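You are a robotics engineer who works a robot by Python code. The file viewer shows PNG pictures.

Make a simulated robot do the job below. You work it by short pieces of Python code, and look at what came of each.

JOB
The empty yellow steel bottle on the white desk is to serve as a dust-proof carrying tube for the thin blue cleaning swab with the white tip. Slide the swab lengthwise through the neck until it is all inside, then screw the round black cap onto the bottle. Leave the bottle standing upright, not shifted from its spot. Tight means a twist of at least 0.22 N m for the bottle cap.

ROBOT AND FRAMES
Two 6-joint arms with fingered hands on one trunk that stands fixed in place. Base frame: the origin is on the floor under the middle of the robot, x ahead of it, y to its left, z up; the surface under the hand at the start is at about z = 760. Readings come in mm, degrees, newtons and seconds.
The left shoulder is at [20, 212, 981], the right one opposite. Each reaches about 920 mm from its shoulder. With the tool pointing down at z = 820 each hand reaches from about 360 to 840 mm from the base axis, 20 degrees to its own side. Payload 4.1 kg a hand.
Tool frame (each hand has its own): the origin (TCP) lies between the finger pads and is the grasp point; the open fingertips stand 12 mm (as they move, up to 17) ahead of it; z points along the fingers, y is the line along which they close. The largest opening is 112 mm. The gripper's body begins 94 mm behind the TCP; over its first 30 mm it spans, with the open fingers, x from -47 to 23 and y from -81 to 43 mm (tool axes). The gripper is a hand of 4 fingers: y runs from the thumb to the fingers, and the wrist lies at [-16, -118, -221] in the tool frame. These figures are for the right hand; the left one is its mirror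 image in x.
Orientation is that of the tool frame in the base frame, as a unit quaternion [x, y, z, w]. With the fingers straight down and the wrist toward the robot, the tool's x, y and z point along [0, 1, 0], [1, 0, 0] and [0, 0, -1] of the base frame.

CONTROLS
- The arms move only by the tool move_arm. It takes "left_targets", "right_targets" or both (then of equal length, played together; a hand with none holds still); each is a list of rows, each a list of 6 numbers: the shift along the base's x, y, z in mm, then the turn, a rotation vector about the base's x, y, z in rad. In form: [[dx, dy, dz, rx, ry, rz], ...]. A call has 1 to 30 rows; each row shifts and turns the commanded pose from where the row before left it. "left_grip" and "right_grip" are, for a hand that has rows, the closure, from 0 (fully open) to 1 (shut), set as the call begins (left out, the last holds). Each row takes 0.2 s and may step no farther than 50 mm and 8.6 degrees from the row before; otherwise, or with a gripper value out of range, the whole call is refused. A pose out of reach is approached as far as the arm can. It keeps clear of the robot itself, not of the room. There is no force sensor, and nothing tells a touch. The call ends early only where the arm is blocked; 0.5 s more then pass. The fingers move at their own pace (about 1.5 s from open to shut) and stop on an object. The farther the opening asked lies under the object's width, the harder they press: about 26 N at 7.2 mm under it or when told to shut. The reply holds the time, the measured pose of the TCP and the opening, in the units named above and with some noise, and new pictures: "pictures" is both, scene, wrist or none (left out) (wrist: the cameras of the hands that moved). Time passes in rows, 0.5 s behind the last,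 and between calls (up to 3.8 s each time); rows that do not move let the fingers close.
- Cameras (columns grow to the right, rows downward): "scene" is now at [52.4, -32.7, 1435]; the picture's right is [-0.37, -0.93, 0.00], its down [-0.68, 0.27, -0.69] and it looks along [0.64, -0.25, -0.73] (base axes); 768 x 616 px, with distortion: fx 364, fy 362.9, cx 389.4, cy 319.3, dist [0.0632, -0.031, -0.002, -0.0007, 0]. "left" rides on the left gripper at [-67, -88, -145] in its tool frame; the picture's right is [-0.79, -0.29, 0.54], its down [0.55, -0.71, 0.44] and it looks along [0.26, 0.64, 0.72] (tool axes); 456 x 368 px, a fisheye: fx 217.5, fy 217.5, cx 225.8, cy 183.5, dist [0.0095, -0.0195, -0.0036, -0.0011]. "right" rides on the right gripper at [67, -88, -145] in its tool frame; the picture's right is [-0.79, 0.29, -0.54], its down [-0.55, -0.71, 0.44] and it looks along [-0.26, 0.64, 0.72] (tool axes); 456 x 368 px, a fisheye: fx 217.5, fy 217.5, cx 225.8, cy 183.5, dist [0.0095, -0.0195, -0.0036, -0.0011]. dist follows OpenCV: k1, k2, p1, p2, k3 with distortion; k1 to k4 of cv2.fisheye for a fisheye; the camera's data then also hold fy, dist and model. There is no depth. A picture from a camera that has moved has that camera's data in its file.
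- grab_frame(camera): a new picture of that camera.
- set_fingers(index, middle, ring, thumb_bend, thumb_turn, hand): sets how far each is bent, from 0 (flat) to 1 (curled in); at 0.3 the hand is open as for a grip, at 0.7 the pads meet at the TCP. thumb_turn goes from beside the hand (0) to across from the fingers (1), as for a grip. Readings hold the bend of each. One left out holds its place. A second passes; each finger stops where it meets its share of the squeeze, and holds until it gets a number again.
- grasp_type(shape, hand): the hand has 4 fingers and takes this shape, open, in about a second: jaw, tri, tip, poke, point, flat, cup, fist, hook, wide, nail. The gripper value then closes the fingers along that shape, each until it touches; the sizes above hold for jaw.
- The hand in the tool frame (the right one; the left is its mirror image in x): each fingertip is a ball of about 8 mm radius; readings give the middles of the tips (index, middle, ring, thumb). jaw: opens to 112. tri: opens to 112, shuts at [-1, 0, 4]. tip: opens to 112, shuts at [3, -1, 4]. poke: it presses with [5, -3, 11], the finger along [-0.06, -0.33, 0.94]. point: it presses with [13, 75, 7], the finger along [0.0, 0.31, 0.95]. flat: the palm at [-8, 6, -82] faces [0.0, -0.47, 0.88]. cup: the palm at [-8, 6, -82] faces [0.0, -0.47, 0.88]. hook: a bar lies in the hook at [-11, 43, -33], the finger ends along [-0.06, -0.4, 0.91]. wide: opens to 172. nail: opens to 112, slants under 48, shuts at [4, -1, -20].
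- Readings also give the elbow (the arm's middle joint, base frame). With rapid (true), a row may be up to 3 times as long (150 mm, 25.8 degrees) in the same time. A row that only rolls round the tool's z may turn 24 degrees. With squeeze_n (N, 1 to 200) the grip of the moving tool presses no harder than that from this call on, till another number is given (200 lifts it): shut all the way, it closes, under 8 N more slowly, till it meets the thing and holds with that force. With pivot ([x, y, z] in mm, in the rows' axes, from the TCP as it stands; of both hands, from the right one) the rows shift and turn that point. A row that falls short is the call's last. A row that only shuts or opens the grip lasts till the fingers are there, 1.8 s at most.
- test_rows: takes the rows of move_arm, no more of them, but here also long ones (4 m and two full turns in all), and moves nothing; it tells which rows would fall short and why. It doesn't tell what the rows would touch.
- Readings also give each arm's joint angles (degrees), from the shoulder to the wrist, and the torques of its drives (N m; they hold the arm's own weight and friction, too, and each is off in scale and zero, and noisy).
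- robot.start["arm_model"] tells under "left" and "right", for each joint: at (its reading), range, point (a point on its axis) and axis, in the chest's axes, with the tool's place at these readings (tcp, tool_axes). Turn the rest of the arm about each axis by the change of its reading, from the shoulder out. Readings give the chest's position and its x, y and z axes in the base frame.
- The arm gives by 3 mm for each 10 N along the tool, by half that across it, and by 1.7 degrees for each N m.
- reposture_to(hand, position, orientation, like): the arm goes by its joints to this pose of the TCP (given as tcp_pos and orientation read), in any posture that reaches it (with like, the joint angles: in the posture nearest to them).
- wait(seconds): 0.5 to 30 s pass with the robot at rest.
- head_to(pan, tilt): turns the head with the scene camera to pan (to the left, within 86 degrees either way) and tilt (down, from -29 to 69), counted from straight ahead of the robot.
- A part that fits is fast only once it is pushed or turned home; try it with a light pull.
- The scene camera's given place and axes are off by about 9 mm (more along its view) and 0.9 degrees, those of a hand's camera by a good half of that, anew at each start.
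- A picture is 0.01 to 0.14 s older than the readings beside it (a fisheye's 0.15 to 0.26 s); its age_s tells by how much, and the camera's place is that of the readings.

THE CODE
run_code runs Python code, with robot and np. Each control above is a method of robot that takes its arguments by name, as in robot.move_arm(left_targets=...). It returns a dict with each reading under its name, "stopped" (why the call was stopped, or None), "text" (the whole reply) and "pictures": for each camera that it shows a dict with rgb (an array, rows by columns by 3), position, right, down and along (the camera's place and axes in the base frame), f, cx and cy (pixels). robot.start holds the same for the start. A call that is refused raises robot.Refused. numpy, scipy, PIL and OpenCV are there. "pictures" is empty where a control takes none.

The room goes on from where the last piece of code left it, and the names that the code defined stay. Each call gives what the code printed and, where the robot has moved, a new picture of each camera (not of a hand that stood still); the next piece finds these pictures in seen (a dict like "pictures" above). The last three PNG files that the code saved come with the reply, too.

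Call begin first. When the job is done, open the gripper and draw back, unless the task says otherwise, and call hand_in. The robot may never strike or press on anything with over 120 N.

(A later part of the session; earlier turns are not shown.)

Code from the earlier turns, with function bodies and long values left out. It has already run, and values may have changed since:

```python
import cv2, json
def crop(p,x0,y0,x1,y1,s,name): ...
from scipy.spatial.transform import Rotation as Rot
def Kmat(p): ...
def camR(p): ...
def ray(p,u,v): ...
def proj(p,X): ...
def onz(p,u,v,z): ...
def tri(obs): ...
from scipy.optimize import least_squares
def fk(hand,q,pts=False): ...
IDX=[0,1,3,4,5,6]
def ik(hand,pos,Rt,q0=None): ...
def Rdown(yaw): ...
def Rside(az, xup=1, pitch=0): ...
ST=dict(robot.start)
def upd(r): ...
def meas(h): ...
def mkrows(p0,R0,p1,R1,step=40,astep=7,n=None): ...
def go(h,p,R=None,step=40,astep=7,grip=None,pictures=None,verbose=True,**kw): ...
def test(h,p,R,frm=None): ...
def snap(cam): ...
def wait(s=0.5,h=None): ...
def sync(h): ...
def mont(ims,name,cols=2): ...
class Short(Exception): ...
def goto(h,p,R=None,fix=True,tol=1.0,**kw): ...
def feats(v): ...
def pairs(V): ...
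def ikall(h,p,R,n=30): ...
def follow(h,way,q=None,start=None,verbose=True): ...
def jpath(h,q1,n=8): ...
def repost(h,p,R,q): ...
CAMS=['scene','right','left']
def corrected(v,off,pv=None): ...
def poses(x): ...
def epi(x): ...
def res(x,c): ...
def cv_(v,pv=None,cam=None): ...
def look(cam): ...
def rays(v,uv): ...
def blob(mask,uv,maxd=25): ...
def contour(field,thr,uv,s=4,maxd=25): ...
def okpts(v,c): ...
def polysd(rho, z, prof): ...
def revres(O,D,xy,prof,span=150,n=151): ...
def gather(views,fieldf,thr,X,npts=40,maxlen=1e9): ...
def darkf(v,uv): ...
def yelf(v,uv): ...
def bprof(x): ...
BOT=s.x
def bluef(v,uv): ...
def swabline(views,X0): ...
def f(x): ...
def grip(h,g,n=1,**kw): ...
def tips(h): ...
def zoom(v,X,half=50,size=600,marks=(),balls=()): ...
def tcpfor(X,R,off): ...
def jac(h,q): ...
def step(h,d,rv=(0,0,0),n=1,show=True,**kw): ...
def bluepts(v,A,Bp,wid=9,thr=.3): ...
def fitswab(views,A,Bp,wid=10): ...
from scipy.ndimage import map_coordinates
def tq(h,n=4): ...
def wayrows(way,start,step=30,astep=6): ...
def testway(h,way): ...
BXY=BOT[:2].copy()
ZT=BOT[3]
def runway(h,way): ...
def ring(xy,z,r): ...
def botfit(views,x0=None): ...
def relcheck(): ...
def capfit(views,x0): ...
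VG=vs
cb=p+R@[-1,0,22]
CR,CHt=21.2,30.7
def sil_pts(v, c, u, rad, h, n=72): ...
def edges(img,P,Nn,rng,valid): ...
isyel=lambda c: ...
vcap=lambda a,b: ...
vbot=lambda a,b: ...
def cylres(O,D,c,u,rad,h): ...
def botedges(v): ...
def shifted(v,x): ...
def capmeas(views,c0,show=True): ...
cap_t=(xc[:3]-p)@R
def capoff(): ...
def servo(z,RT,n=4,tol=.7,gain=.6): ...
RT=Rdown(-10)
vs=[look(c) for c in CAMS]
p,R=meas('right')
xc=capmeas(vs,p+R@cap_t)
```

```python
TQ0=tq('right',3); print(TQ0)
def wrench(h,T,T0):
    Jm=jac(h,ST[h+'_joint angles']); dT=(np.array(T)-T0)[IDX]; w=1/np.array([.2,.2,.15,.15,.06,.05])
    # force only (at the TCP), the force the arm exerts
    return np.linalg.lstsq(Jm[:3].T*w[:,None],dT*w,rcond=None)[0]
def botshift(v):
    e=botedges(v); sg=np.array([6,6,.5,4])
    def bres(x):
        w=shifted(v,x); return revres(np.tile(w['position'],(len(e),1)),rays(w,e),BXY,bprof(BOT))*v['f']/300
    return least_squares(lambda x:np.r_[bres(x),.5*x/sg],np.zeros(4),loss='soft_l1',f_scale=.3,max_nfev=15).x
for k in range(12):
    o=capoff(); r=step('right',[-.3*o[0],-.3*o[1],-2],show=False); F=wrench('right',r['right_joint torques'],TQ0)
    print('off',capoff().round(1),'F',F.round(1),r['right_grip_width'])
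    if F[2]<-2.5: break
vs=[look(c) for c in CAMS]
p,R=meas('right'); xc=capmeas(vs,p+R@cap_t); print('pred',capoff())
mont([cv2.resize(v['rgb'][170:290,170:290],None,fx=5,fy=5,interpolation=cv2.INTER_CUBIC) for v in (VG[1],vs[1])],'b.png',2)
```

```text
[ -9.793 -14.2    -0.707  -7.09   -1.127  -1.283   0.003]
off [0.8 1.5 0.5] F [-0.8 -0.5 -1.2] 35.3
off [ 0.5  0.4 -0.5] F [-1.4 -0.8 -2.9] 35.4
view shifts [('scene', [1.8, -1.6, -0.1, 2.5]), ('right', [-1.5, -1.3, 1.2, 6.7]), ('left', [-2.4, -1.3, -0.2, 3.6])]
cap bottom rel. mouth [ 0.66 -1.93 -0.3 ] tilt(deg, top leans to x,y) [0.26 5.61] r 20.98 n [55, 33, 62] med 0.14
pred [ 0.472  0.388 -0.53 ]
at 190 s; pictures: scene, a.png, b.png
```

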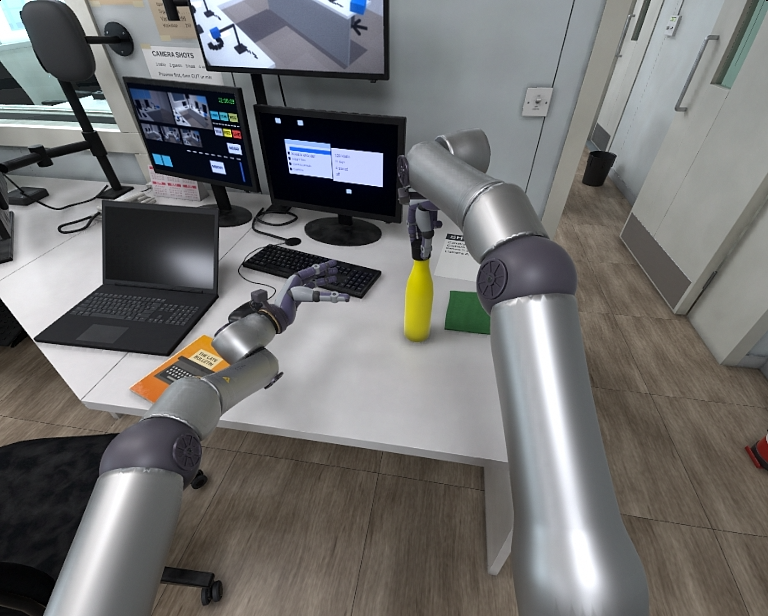

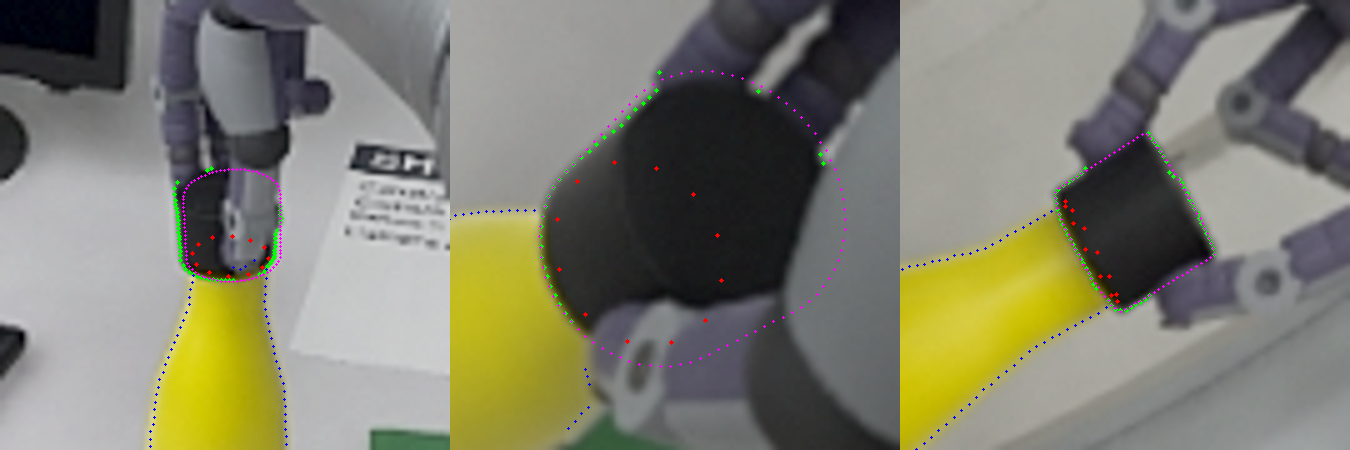

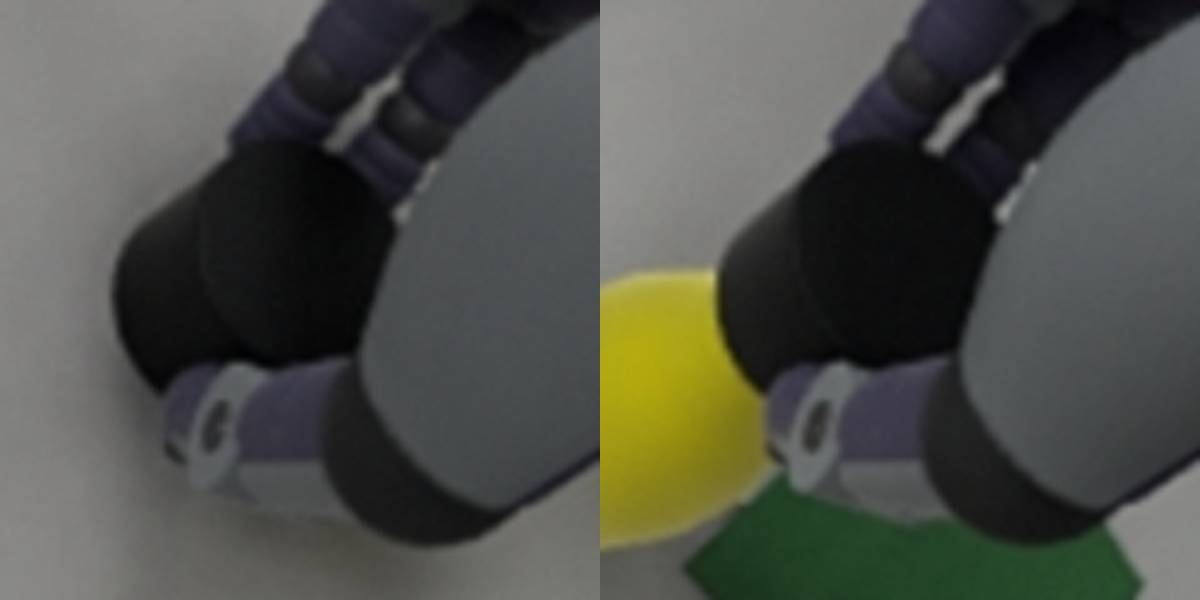

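```python
def force(h,T0,n=3): return wrench(h,tq(h,n),T0)
print(force('right',TQ0).round(1))
for k in range(12):
    o=capoff(); r=step('right',[-.3*o[0],-.3*o[1],-2],show=False); F=force('right',TQ0,2)
    print('off',capoff().round(1),'F',F.round(1),r['right_grip_width'],ST['right_joint torques'])
    if F[2]<-4: break
vs=[look(c) for c in CAMS]
p,R=meas('right'); xc=capmeas(vs,p+R@cap_t); print('pred',capoff())
```

```text
[-1.  -0.7 -2.8]
off [ 1.2  1.7 -1.6] F [-0.7 -0.8 -3.1] 35.1 [-8.39, -12.5, -0.68, -6.07, -0.96, -0.75, -0.03]
off [ 0.3 -1.2 -4.6] F [-0.2 -0.   0.4] 35.4 [-9.89, -14.39, -0.67, -7.36, -1.13, -1.26, -0.02]
off [-0.7 -0.4 -7.6] F [-0.2 -0.   0.3] 35.4 [-9.7, -14.38, -0.82, -7.2, -1.16, -1.26, 0.02]
off [  0.4  -0.8 -10.1] F [-0.1 -0.   0.3] 35.4 [-9.86, -14.19, -0.68, -7.31, -1.16, -1.26, -0.01]
off [  0.3  -0.7 -11.9] F [-0.  -0.3  0.2] 35.4 [-9.64, -14.27, -0.61, -7.35, -1.2, -1.29, 0.01]
off [ -0.2  -1.4 -12.7] F [-0.2 -0.2  0.2] 35.1 [-9.65, -14.29, -0.71, -7.29, -1.13, -1.27, -0.01]
off [ -0.7   0.4 -16.1] F [-0.4  0.3  0.1] 35.1 [-9.87, -14.1, -0.74, -7.13, -1.06, -1.2, 0.01]
off [ -0.5   0.5 -19.1] F [-0.2  0.4  0.3] 35.1 [-10.12, -14.2, -0.83, -7.15, -1.11, -1.25, 0.03]
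off [  1.6  -0.3 -20.5] F [0.1 0.2 0.2] 35.0 [-9.91, -14.35, -0.95, -7.23, -1.07, -1.33, 0.02]
off [ -0.3   0.4 -22.1] F [-0.   0.2  0.3] 35.0 [-9.98, -14.26, -0.79, -7.27, -1.07, -1.29, 0.02]
off [  0.4   1.7 -23. ] F [-0.8  0.5 -1.3] 35.0 [-9.51, -13.17, -0.72, -6.39, -0.89, -0.93, 0.01]
off [  0.2   1.3 -23.5] F [-1.8  0.7 -4.1] 34.7 [-9.03, -11.52, -0.81, -5.18, -0.6, -0.41, -0.03]
view shifts [('scene', [-0.6, -1.6, 0.5, 3.2]), ('right', [-1.5, -1.9, 1.1, 7.6]), ('left', [-2.9, -1.8, 0.1, 9.0])]
cap bottom rel. mouth [  0.01  -1.18 -24.21] tilt(deg, top leans to x,y) [-0.7   0.09] r 20.62 n [52, 33, 64] med 0.14
pred [  0.21    1.29  -23.535]
at 210 s; pictures: scene, right, a.png
```

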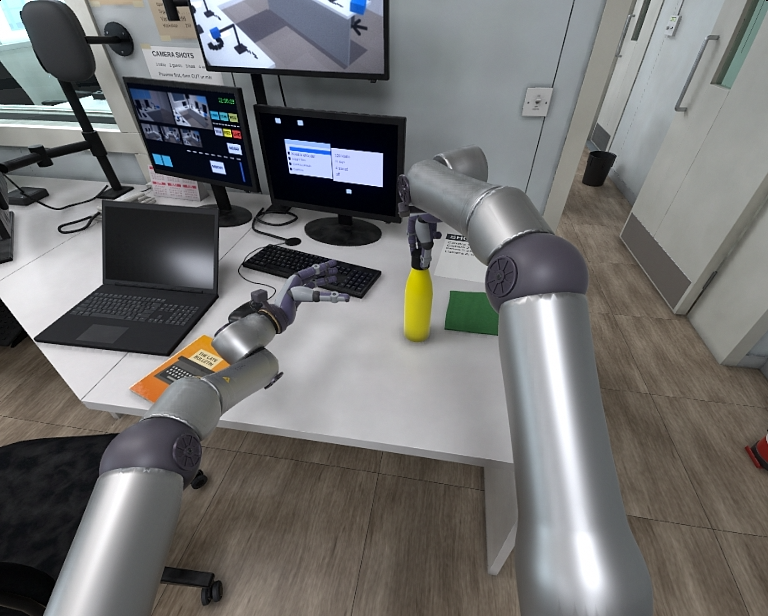

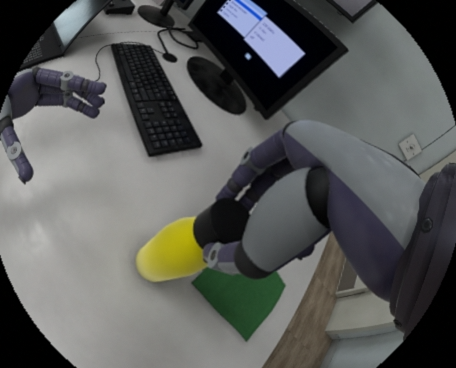

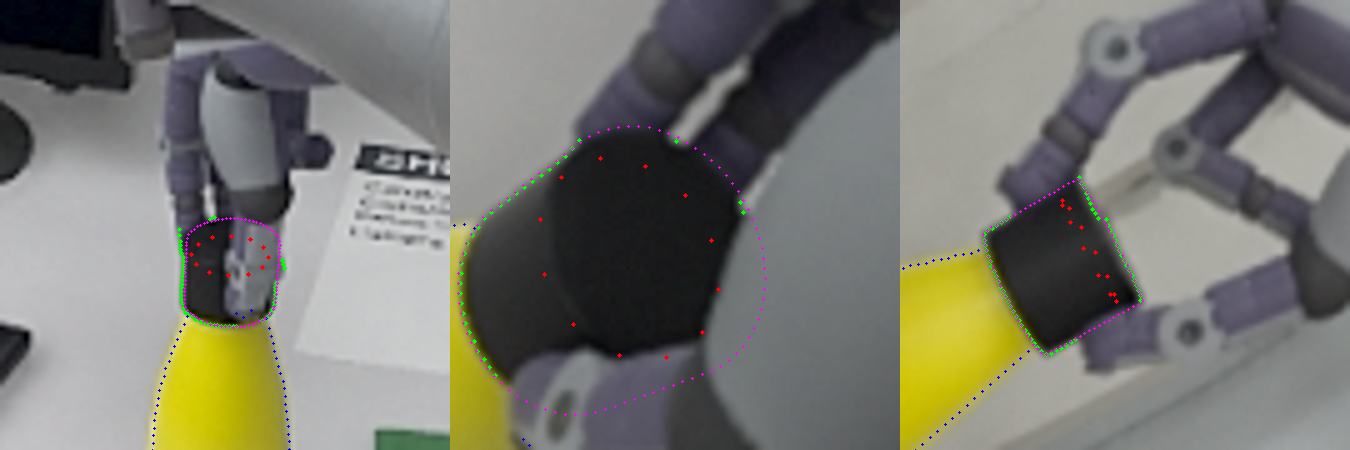

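```python
RL=Rside(-85,-1); PPRE=np.r_[BXY,897]-RL@[0,30,130]
goto('left',PPRE,RL,step=20,fix=False)
for az in(-88,-85,-81):
  for yo in(20,25,30,35):
    R=Rside(az,-1); print(az,yo,end=' '); testway('left',[(np.r_[BXY,897]-R@[0,yo,3],R)])
def fingers(h,**kw):
    r=upd(robot.set_fingers(hand=h,**kw)); print(r[h+'_bend'],r[h+'_fingertips']); return r
for b,t in((.25,.7),(.2,.85),(.12,1.0),(.12,.5)):
    fingers('left',index=b,middle=b,ring=b,thumb_bend=t)
```

```text
left at [ 649.7 -286.7  897.2] err [ 0.2 -1.8  0.2] ang [-0.05 -0.06  0.1 ] w 112.1 q [-31.9, 78.7, 0.0, 76.0, -17.8, -50.9, 83.9]
-88 20 left hand would fall short: row 30 (row 30: the arm is stretched; short by 6.0 mm and 0.0 degrees; no clear posture reaches the last pose from here)
-88 25 every row is in reach
-88 30 every row is in reach
-88 35 every row is in reach
-85 20 every row is in reach
-85 25 every row is in reach
-85 30 every row is in reach
-85 35 every row is in reach
-81 20 every row is in reach
-81 25 every row is in reach
-81 30 every row is in reach
-81 35 every row is in reach
[0.25, 0.25, 0.25, 0.71, 0.98] [[-12.8, 70.8, 0.9], [11.4, 74.1, 2.9], [35.1, 71.7, -1.3], [-6.3, -10.2, 4.7]]
[0.2, 0.2, 0.2, 0.99, 0.85] [[-13.8, 78.7, -4.2], [11.3, 83.1, 1.0], [35.9, 81.1, -5.8], [-4.0, 18.6, -10.4]]
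[0.11, 0.12, 0.12, 1.0, 0.83] [[-15.6, 91.8, -11.9], [10.2, 98.7, -5.3], [36.9, 93.1, -12.7], [-5.1, 27.9, -15.9]]
[0.11, 0.12, 0.12, 0.85, 0.89] [[-15.6, 91.8, -11.9], [10.2, 98.7, -5.3], [36.9, 93.1, -12.7], [1.9, 1.3, -1.3]]
at 217 s; pictures: scene, left
```

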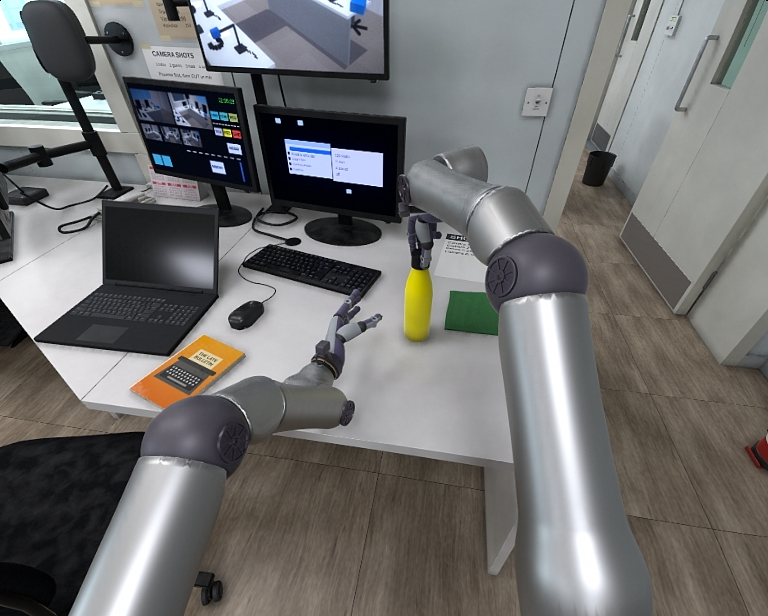

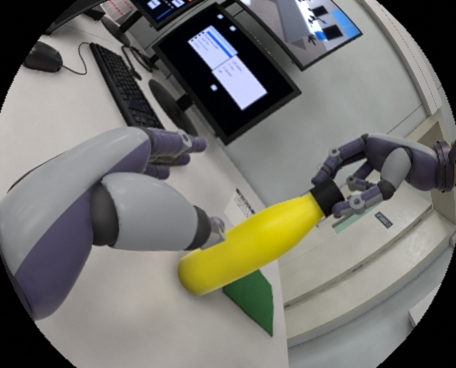

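```python
fingers('left',index=.17,middle=.19,ring=.18,thumb_bend=.52,thumb_turn=1.0); wait(1); print(ST['left_bend'],ST['left_fingertips'])
RL=Rside(-84,-1); PH=np.r_[BXY,897]-RL@[0,27,1]
goto('left',PH-55*RL[:,2],RL,step=10,fix=False); wait(.5)
vs=[look(c) for c in CAMS]
print((tips('left')-np.r_[BXY,897])@RL)
mont([zoom(v,[*BXY,897],80,600,ring(BXY,897,32.2),tips('left')) for v in vs],'a.png',3)
```

```text
[0.17, 0.19, 0.18, 0.36, 1.0] [[-14.0, 84.3, -6.6], [10.5, 85.3, 0.0], [35.6, 83.6, -8.4], [-0.4, -35.8, 3.9]]
[0.17, 0.19, 0.18, 0.37, 1.0] [[-14.0, 84.3, -6.6], [10.5, 85.3, 0.0], [35.6, 83.6, -8.4], [-0.7, -35.2, 2.9]]
left at [ 658.6 -357.8  898. ] err [0.5 1.1 1. ] ang [-0.01  0.11 -0.27] w 105.3 q [-37.5, 87.8, 0.0, 55.5, -12.3, -39.3, 83.6]
[[-15.032  58.025 -63.354]
 [  9.47   58.945 -56.752]
 [ 34.566  57.235 -65.162]
 [ -1.97  -61.544 -54.417]]
at 222 s; pictures: scene, left, a.png
```

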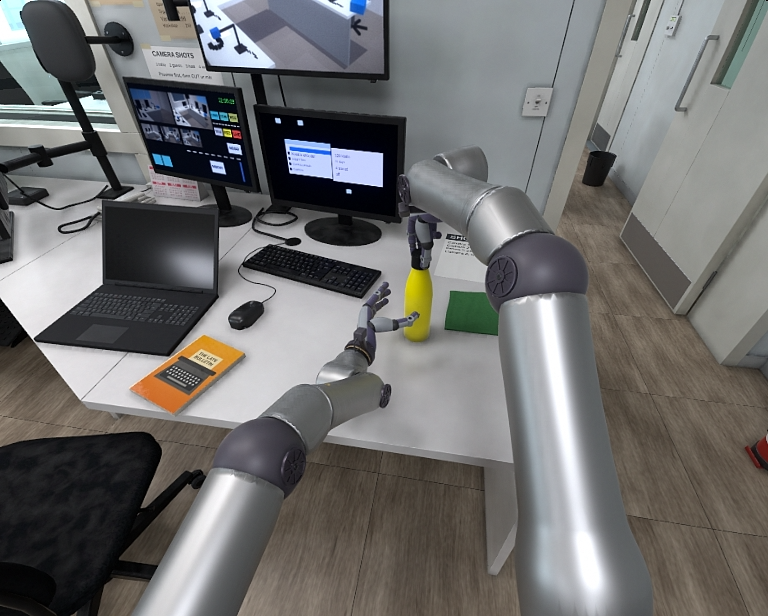

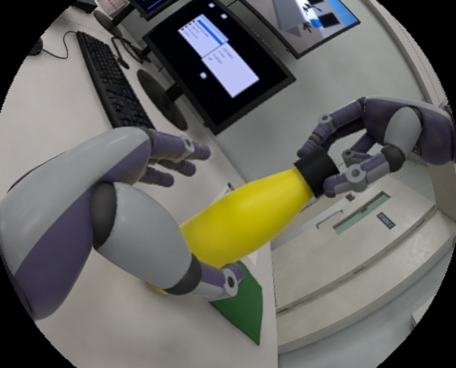

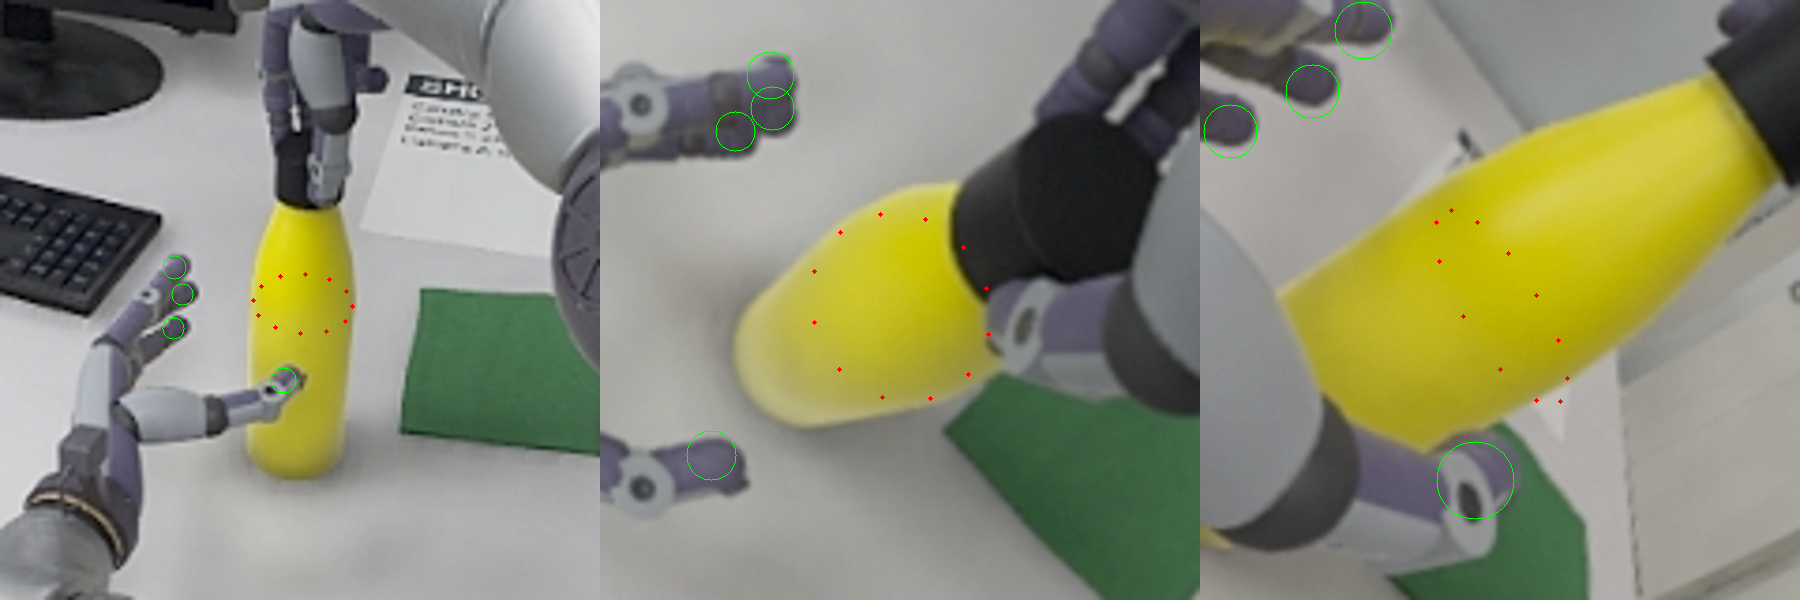

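```python
goto('left',PH,RL,step=7,fix=False); wait(.7,'left')
vs=[look(c) for c in CAMS]
print((tips('left')-np.r_[BXY,897])@RL, force('right',TQ0))
mont([zoom(v,[*BXY,897],80,600,ring(BXY,897,32.2),tips('left')) for v in vs],'a.png',3)
```

```text
left at [ 663.9 -413.1  896.3] err [ 0.1  0.5 -0.7] ang [0.11 0.01 0.08] w 105.3 q [-41.2, 102.5, 0.0, 22.3, -10.7, -20.5, 85.0]
left now [ 664.1 -412.9  896.4] err [ 0.3  0.7 -0.6] ang [0.11 0.01 0.19] w 105.3 tq [-10.33, -27.22, -0.2, -7.6, -0.88, -1.85, -0.09]
[[-13.422  57.644  -8.528]
 [ 11.091  58.668  -1.98 ]
 [ 36.174  56.943 -10.425]
 [ -0.09  -61.823   1.338]] [-1.92   0.638 -3.938]
at 226 s; pictures: scene, left, a.png
```

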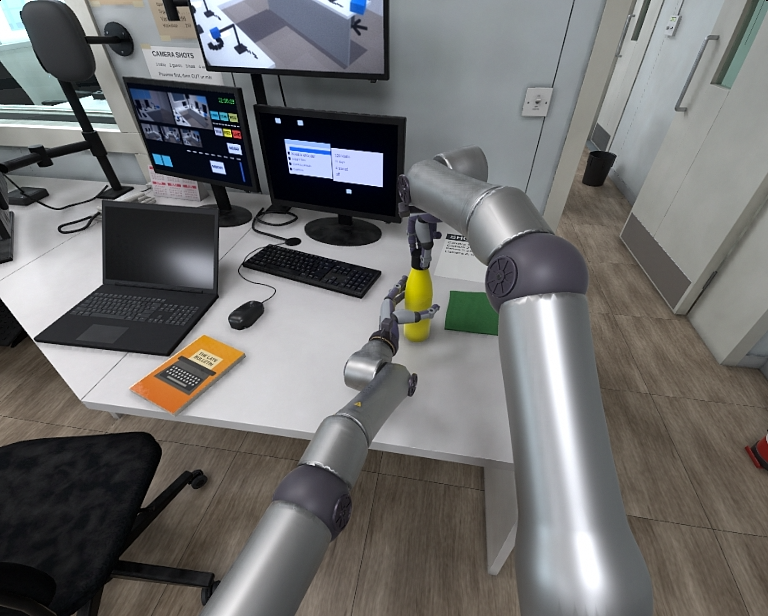

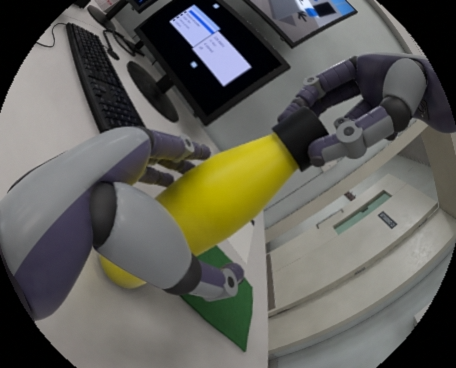

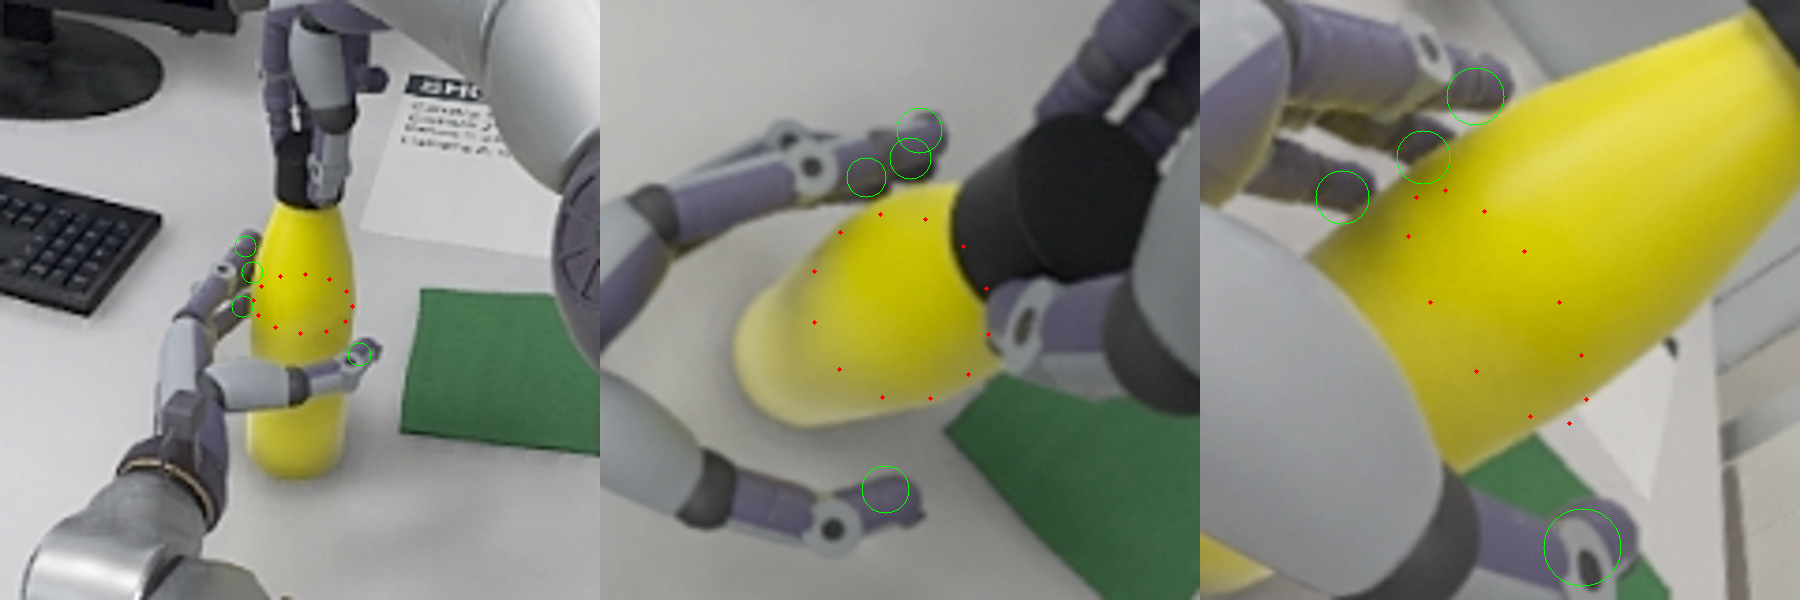

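```python
upd(robot.move_arm(left_targets=[[0]*6],squeeze_n=20))
fingers('left',index=.245,middle=.255,ring=.24,thumb_bend=.63); wait(.7)
T=(tips('left')-np.r_[BXY,897])@RL; print(T,np.hypot(T[:,1],T[:,2])-40.2,force('right',TQ0))
vs=[look(c) for c in CAMS]; VH0=vs
mont([zoom(v,[*BXY,897],80,600,ring(BXY,897,32.2),tips('left')) for v in vs],'a.png',3)
```

```text
[0.26, 0.25, 0.24, 0.48, 1.0] [[-13.0, 72.0, -0.6], [10.3, 74.0, 2.7], [34.8, 73.6, -2.5], [-1.1, -19.3, 2.8]]
[[-13.8    44.602  -1.22 ]
 [  8.9    47.71    0.363]
 [ 33.4    47.283  -4.835]
 [ -1.5   -44.589   0.65 ]] [4.419 7.512 7.329 4.394] [-1.549  0.806 -3.782]
at 230 s; pictures: scene, left, a.png
```

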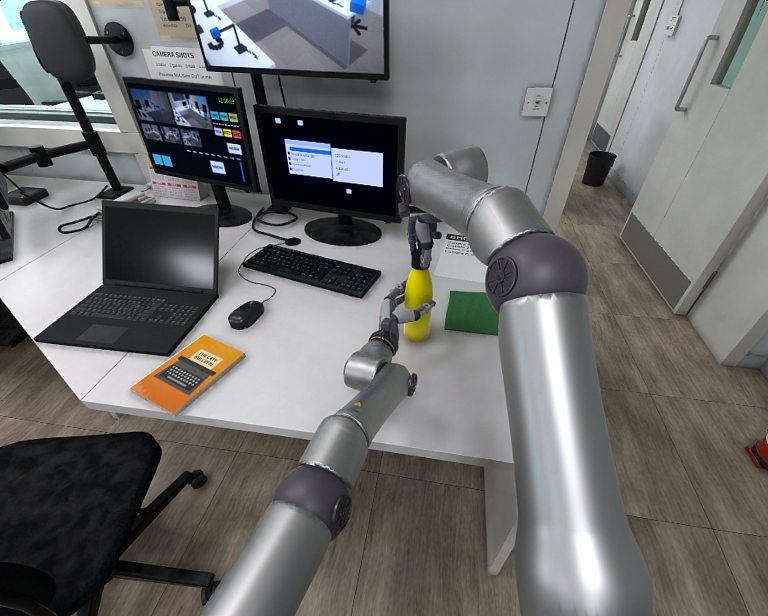

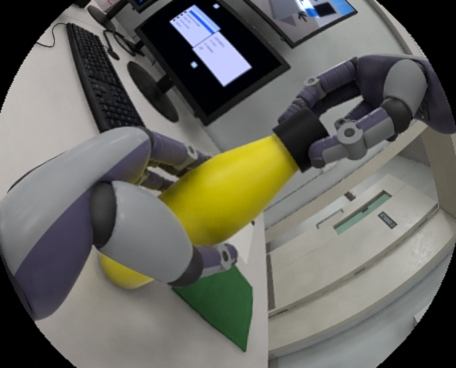

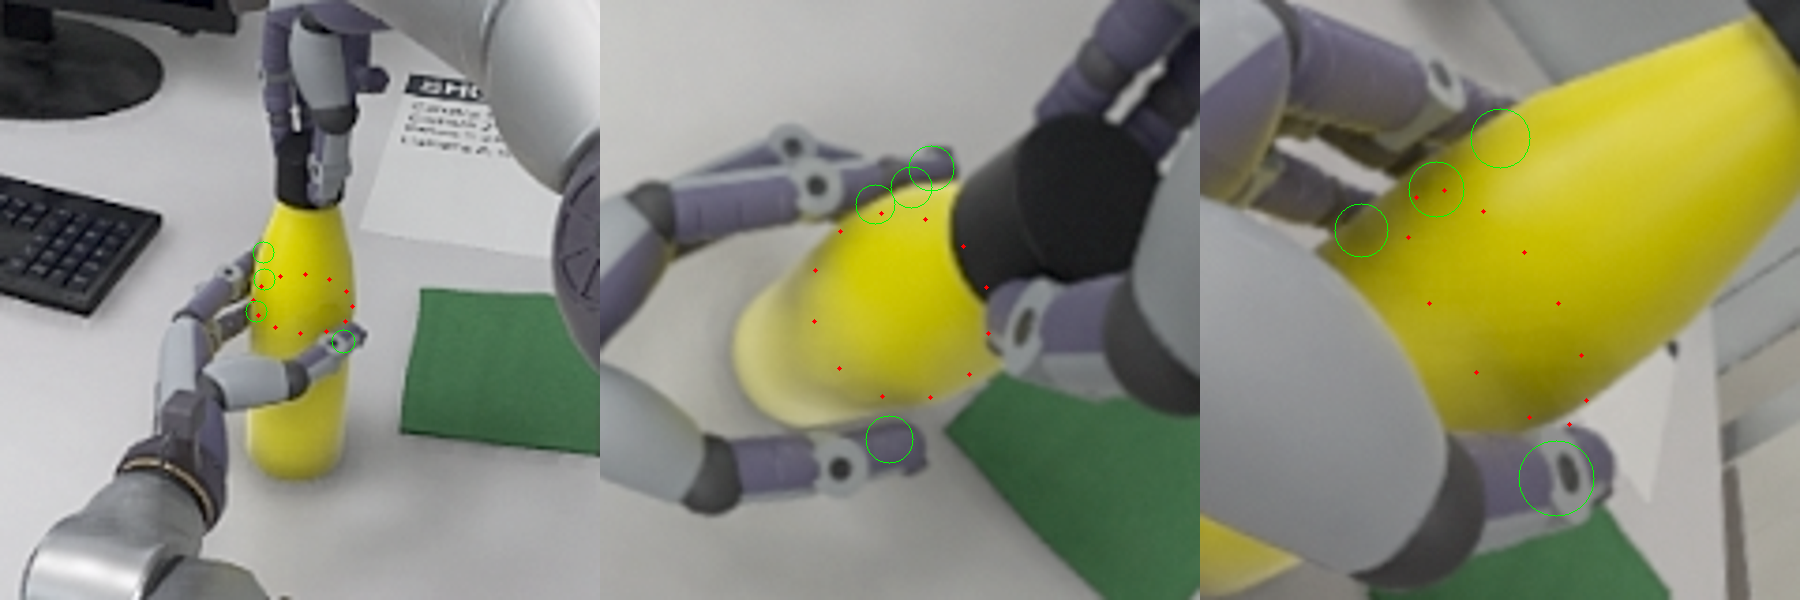

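```python
TQL0=tq('left',3)
fingers('left',index=.40,middle=.40,thumb_bend=.76); wait(1.0)
T=(tips('left')-np.r_[BXY,897])@RL; print(T,np.hypot(T[:,1],T[:,2])-40.2,force('right',TQ0),force('left',TQL0),ST['left_bend'],capoff())
vs=[look(c) for c in CAMS]
mont([zoom(v,[*BXY,897],80,600,ring(BXY,897,32.2),tips('left')) for v in vs],'a.png',3)
print([botshift(v).round(1) for v in (VH0[0],vs[0],VH0[2],vs[2])])
```

```text
[0.28, 0.28, 0.24, 0.69, 1.0] [[-12.4, 67.8, 1.2], [10.9, 66.3, 5.2], [34.8, 73.6, -2.5], [1.1, -10.8, 2.5]]
[[-13.353  39.722  -0.765]
 [  9.928  38.12    3.306]
 [ 33.886  45.263  -4.36 ]
 [ -0.263 -38.94    0.913]] [-0.47  -1.937  5.273 -1.25 ] [-0.326  1.517 -3.618] [-0.549 -2.253 -1.499] [0.28, 0.28, 0.24, 0.69, 1.0] [ -0.39    0.39  -25.035]
[array([-0.5, -0.3, -0. ,  0.8]), array([-0.6, -0. ,  0.1,  1.4]), array([-4.1,  0.5,  0.2,  4.1]), array([-2.9, -7.2,  0.4, -9.2])]
at 237 s; pictures: scene, left, a.png
```

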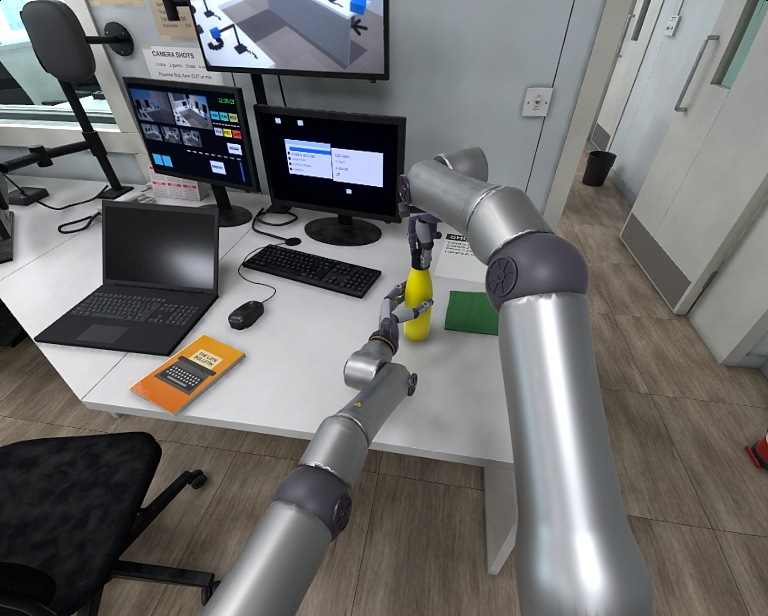

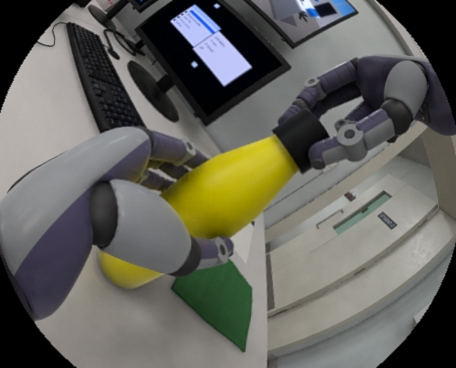

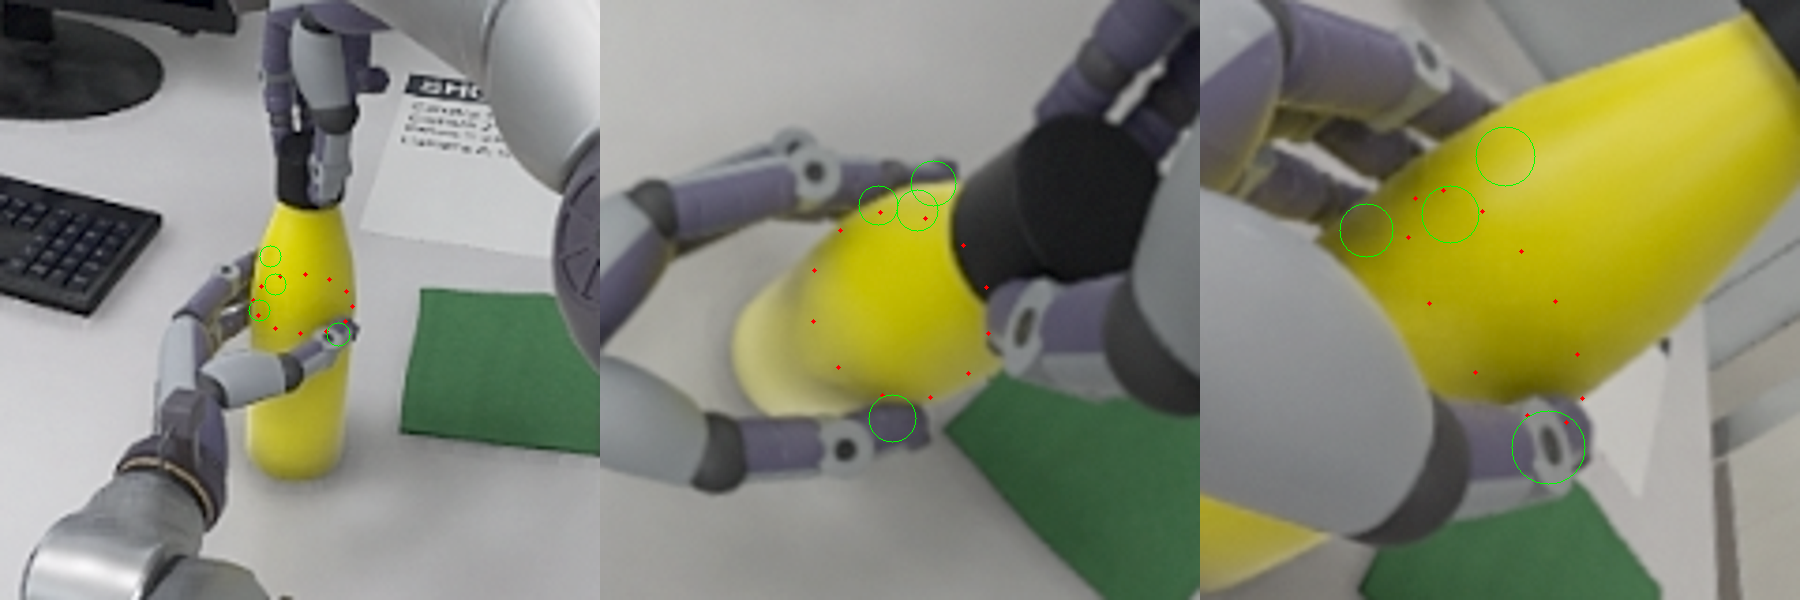

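```python
CT=np.array([-2,-.5,0.]); p,R=meas('right'); AX=(p+R@CT)[:2]; print(AX,p)
def yawof(R): return np.degrees(np.arctan2(R[1,1],R[0,1]))
LOG=[]
def turn(y0,y1,z=None,inc=15,tag='',n=3,nt=2,axis=None,show=True):
    ys=np.linspace(y0,y1,int(round(abs(y1-y0)/inc))+1)
    for ya,yb in zip(ys[:-1],ys[1:]):
        sub=np.linspace(ya,yb,n+1); P=[-Rdown(y)@CT for y in sub]
        rows=[list(map(float,np.r_[P[i+1]-P[i]+[0,0,(z or 0)/n/(len(ys)-1)],0,0,np.radians(sub[i+1]-sub[i])])) for i in range(n)]
        r=upd(robot.move_arm(right_targets=rows))
        if r['stopped'] or 'out of reach' in r['text']: print(r['text']); raise Short('turn')
        T=[r['right_joint torques']];TL=[r['left_joint torques']]
        for k in range(nt): wait(.5); T.append(ST['right_joint torques']); TL.append(ST['left_joint torques'])
        p,R=meas('right'); T=np.mean(T,0); TL=np.mean(TL,0)
        LOG.append(dict(tag=tag,yaw=yawof(R),p=p,R=R,T=T,TL=TL,q=ST['right_joint angles'],tips=ST['right_fingertips'],ltips=ST['left_fingertips']))
        if show: print(tag,round(yb,1),round(yawof(R),1),((p+R@CT)-np.r_[AX,0]).round(1),'T',T[IDX].round(2),'dTL',(TL-TQL0)[IDX].round(2),np.array(ST['right_fingertips'])[[0,1,3],:].ravel())
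turn(-10,-55,z=-.5,tag='s1')
vs=[look(c) for c in CAMS]; mont([zoom(v,[*BXY,985],70,600) for v in vs],'a.png',3)
```

```text
[ 691.761 -409.483] [ 692.6 -407.6  999.7]
s1 -25.0 -24.7 [ -0.3   0.3 999.6] T [ -9.81 -11.25  -5.21  -0.5   -0.68   0.1 ] dTL [-0.83  2.19  1.24 -0.16  0.67 -0.18] [  8.7  24.    4.3 -10.7  23.5   4.5   0.  -28.    2.7]
s1 -40.0 -39.8 [  -1.5   -0.3 1000.2] T [-10.27 -12.02  -5.68  -0.79  -0.48   0.05] dTL [-0.14  2.09  1.58 -0.08  0.77 -0.14] [  7.4  25.8   4.7 -10.7  23.5   4.5  -0.3 -26.6   2.7]
s1 -55.0 -54.4 [ -1.2  -0.8 999. ] T [ -9.24 -11.6   -5.24  -0.76  -0.17  -0.01] dTL [ 0.24  2.3   1.55 -0.06  0.74 -0.14] [  7.1  24.    4.4 -10.7  23.5   4.5   0.4 -28.4   3.1]
at 243 s; pictures: scene, right, a.png
```

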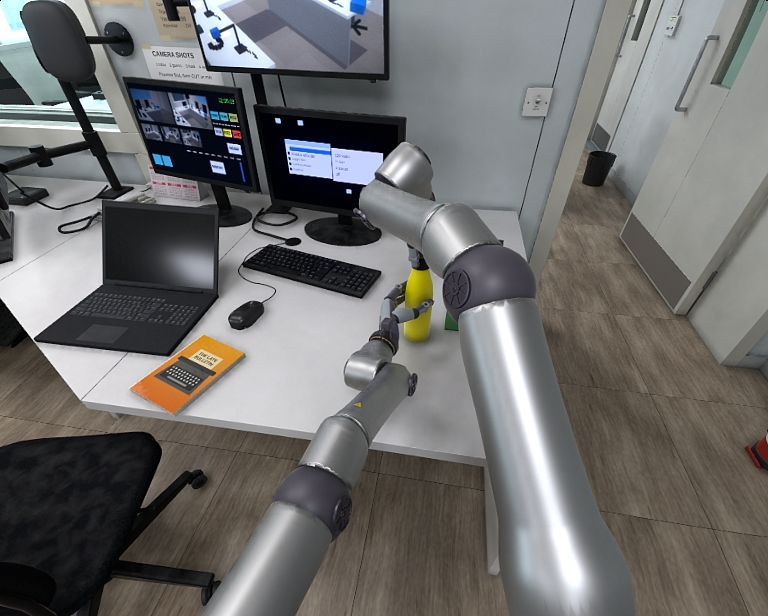

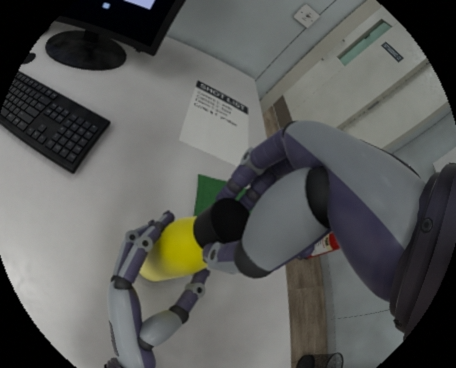

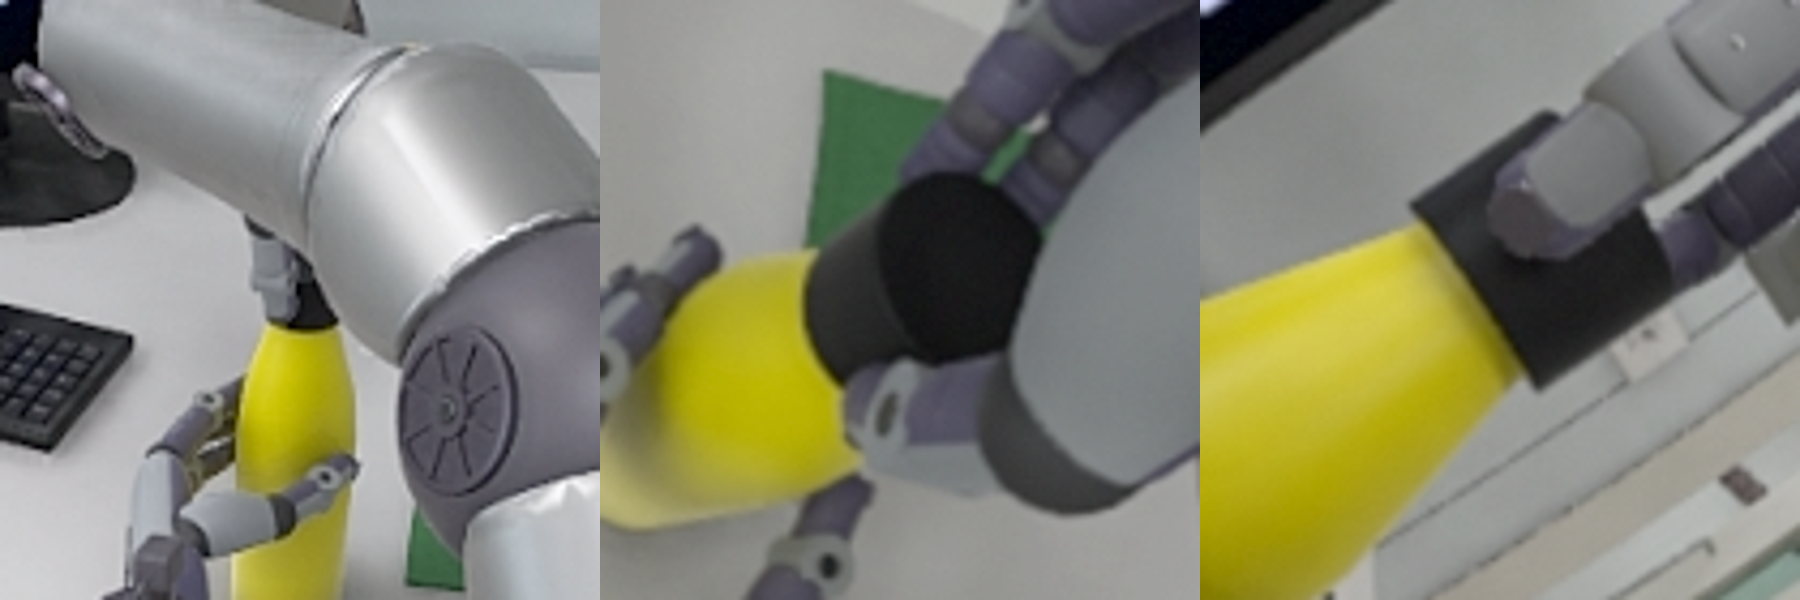

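```python
grip('right',.44); wait(.6,'right')
CAPIM=[look('left')]
def recentre(y,z,n=3):
    for k in range(n):
        p,R=meas('right'); Rt=Rdown(y); e=np.r_[AX,z]-Rt@CT-p; rv=Rot.from_matrix(Rt@R.T).as_rotvec()
        if np.abs(e).max()<.9 and np.degrees(np.abs(rv[:2]).max())<.4 and abs(rv[2])<.03: break
        if np.degrees(np.linalg.norm(rv))<.4: rv*=0
        step('right',e*.65,rv*.7,n=2,show=False)
    p,R=meas('right'); print('centre err',(p+R@CT-np.r_[AX,z]).round(1),round(yawof(R),1))
turn(-55,5,inc=60,n=10,nt=0,tag='back',show=False); recentre(5,1000.5)
CAPIM.append(look('left'))
turn(5,-55,inc=10,n=2,nt=4,tag='free')
turn(-55,5,inc=60,n=10,nt=0,tag='back',show=False); recentre(5,1000.5)
CAPIM.append(look('left'))
mont([cv2.resize(v['rgb'][90:190,250:350],None,fx=6,fy=6,interpolation=cv2.INTER_CUBIC) for v in CAPIM],'a.png',3)
```

```text
0.44 63.6 [[10.0, 39.5, 4.4], [-11.0, 38.9, 4.5], [-27.4, -21.9, -44.6], [0.0, -41.4, 3.6]] [0.48, 0.48, 0.94, 0.46, 1.0]
right now [ 694.6 -408.6  996.2] err [ 1.8 -2.1 -3.1] ang [ -0.34  -0.03 -45.15] w 63.6 tq [-10.23, -14.6, -0.71, -6.83, -1.72, -0.44, -0.01]
centre err [ 0.7 -0.2 -0.3] 4.9
free -5.0 -4.9 [  1.5   0.5 999.8] T [ -9.72 -14.25  -7.12  -1.03  -1.26   0.  ] dTL [ 1.77  2.3   1.59  0.11  0.87 -0.13] [ 10.   39.5   4.4 -11.   38.9   4.5   0.  -41.4   3.6]
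free -15.0 -15.1 [   1.     0.4 1000.3] T [ -9.54 -14.07  -7.18  -1.24  -1.21   0.  ] dTL [ 1.74  2.25  1.58  0.11  0.86 -0.13] [ 10.   39.5   4.4 -11.   38.9   4.5   0.  -41.4   3.6]
free -25.0 -24.7 [ -0.4   0.5 999.6] T [ -9.72 -13.94  -7.12  -1.37  -1.04  -0.03] dTL [ 1.79  2.4   1.57  0.12  0.89 -0.13] [ 10.   39.5   4.4 -11.   38.9   4.5   0.  -41.4   3.6]
free -35.0 -34.8 [ -0.2   0.9 999.5] T [ -9.77 -14.07  -7.24  -1.51  -0.85  -0.  ] dTL [ 1.81  2.36  1.52  0.11  0.88 -0.13] [ 10.   39.5   4.4 -11.   38.9   4.5   0.  -41.4   3.6]
free -45.0 -45.0 [  0.7   1.7 999.6] T [ -9.91 -14.24  -7.13  -1.59  -0.61  -0.03] dTL [ 1.83  2.34  1.54  0.09  0.86 -0.12] [ 10.   39.5   4.4 -11.   38.9   4.5   0.  -41.4   3.6]
free -55.0 -55.0 [  0.2   0.3 997.6] T [-10.22 -14.47  -7.09  -1.76  -0.44  -0.02] dTL [ 1.82  2.35  1.56  0.1   0.86 -0.12] [ 10.   39.5   4.4 -11.   38.9   4.5   0.  -41.4   3.6]
centre err [-0.2 -0.7 -0.6] 4.9
at 269 s; pictures: scene, right, a.png
```

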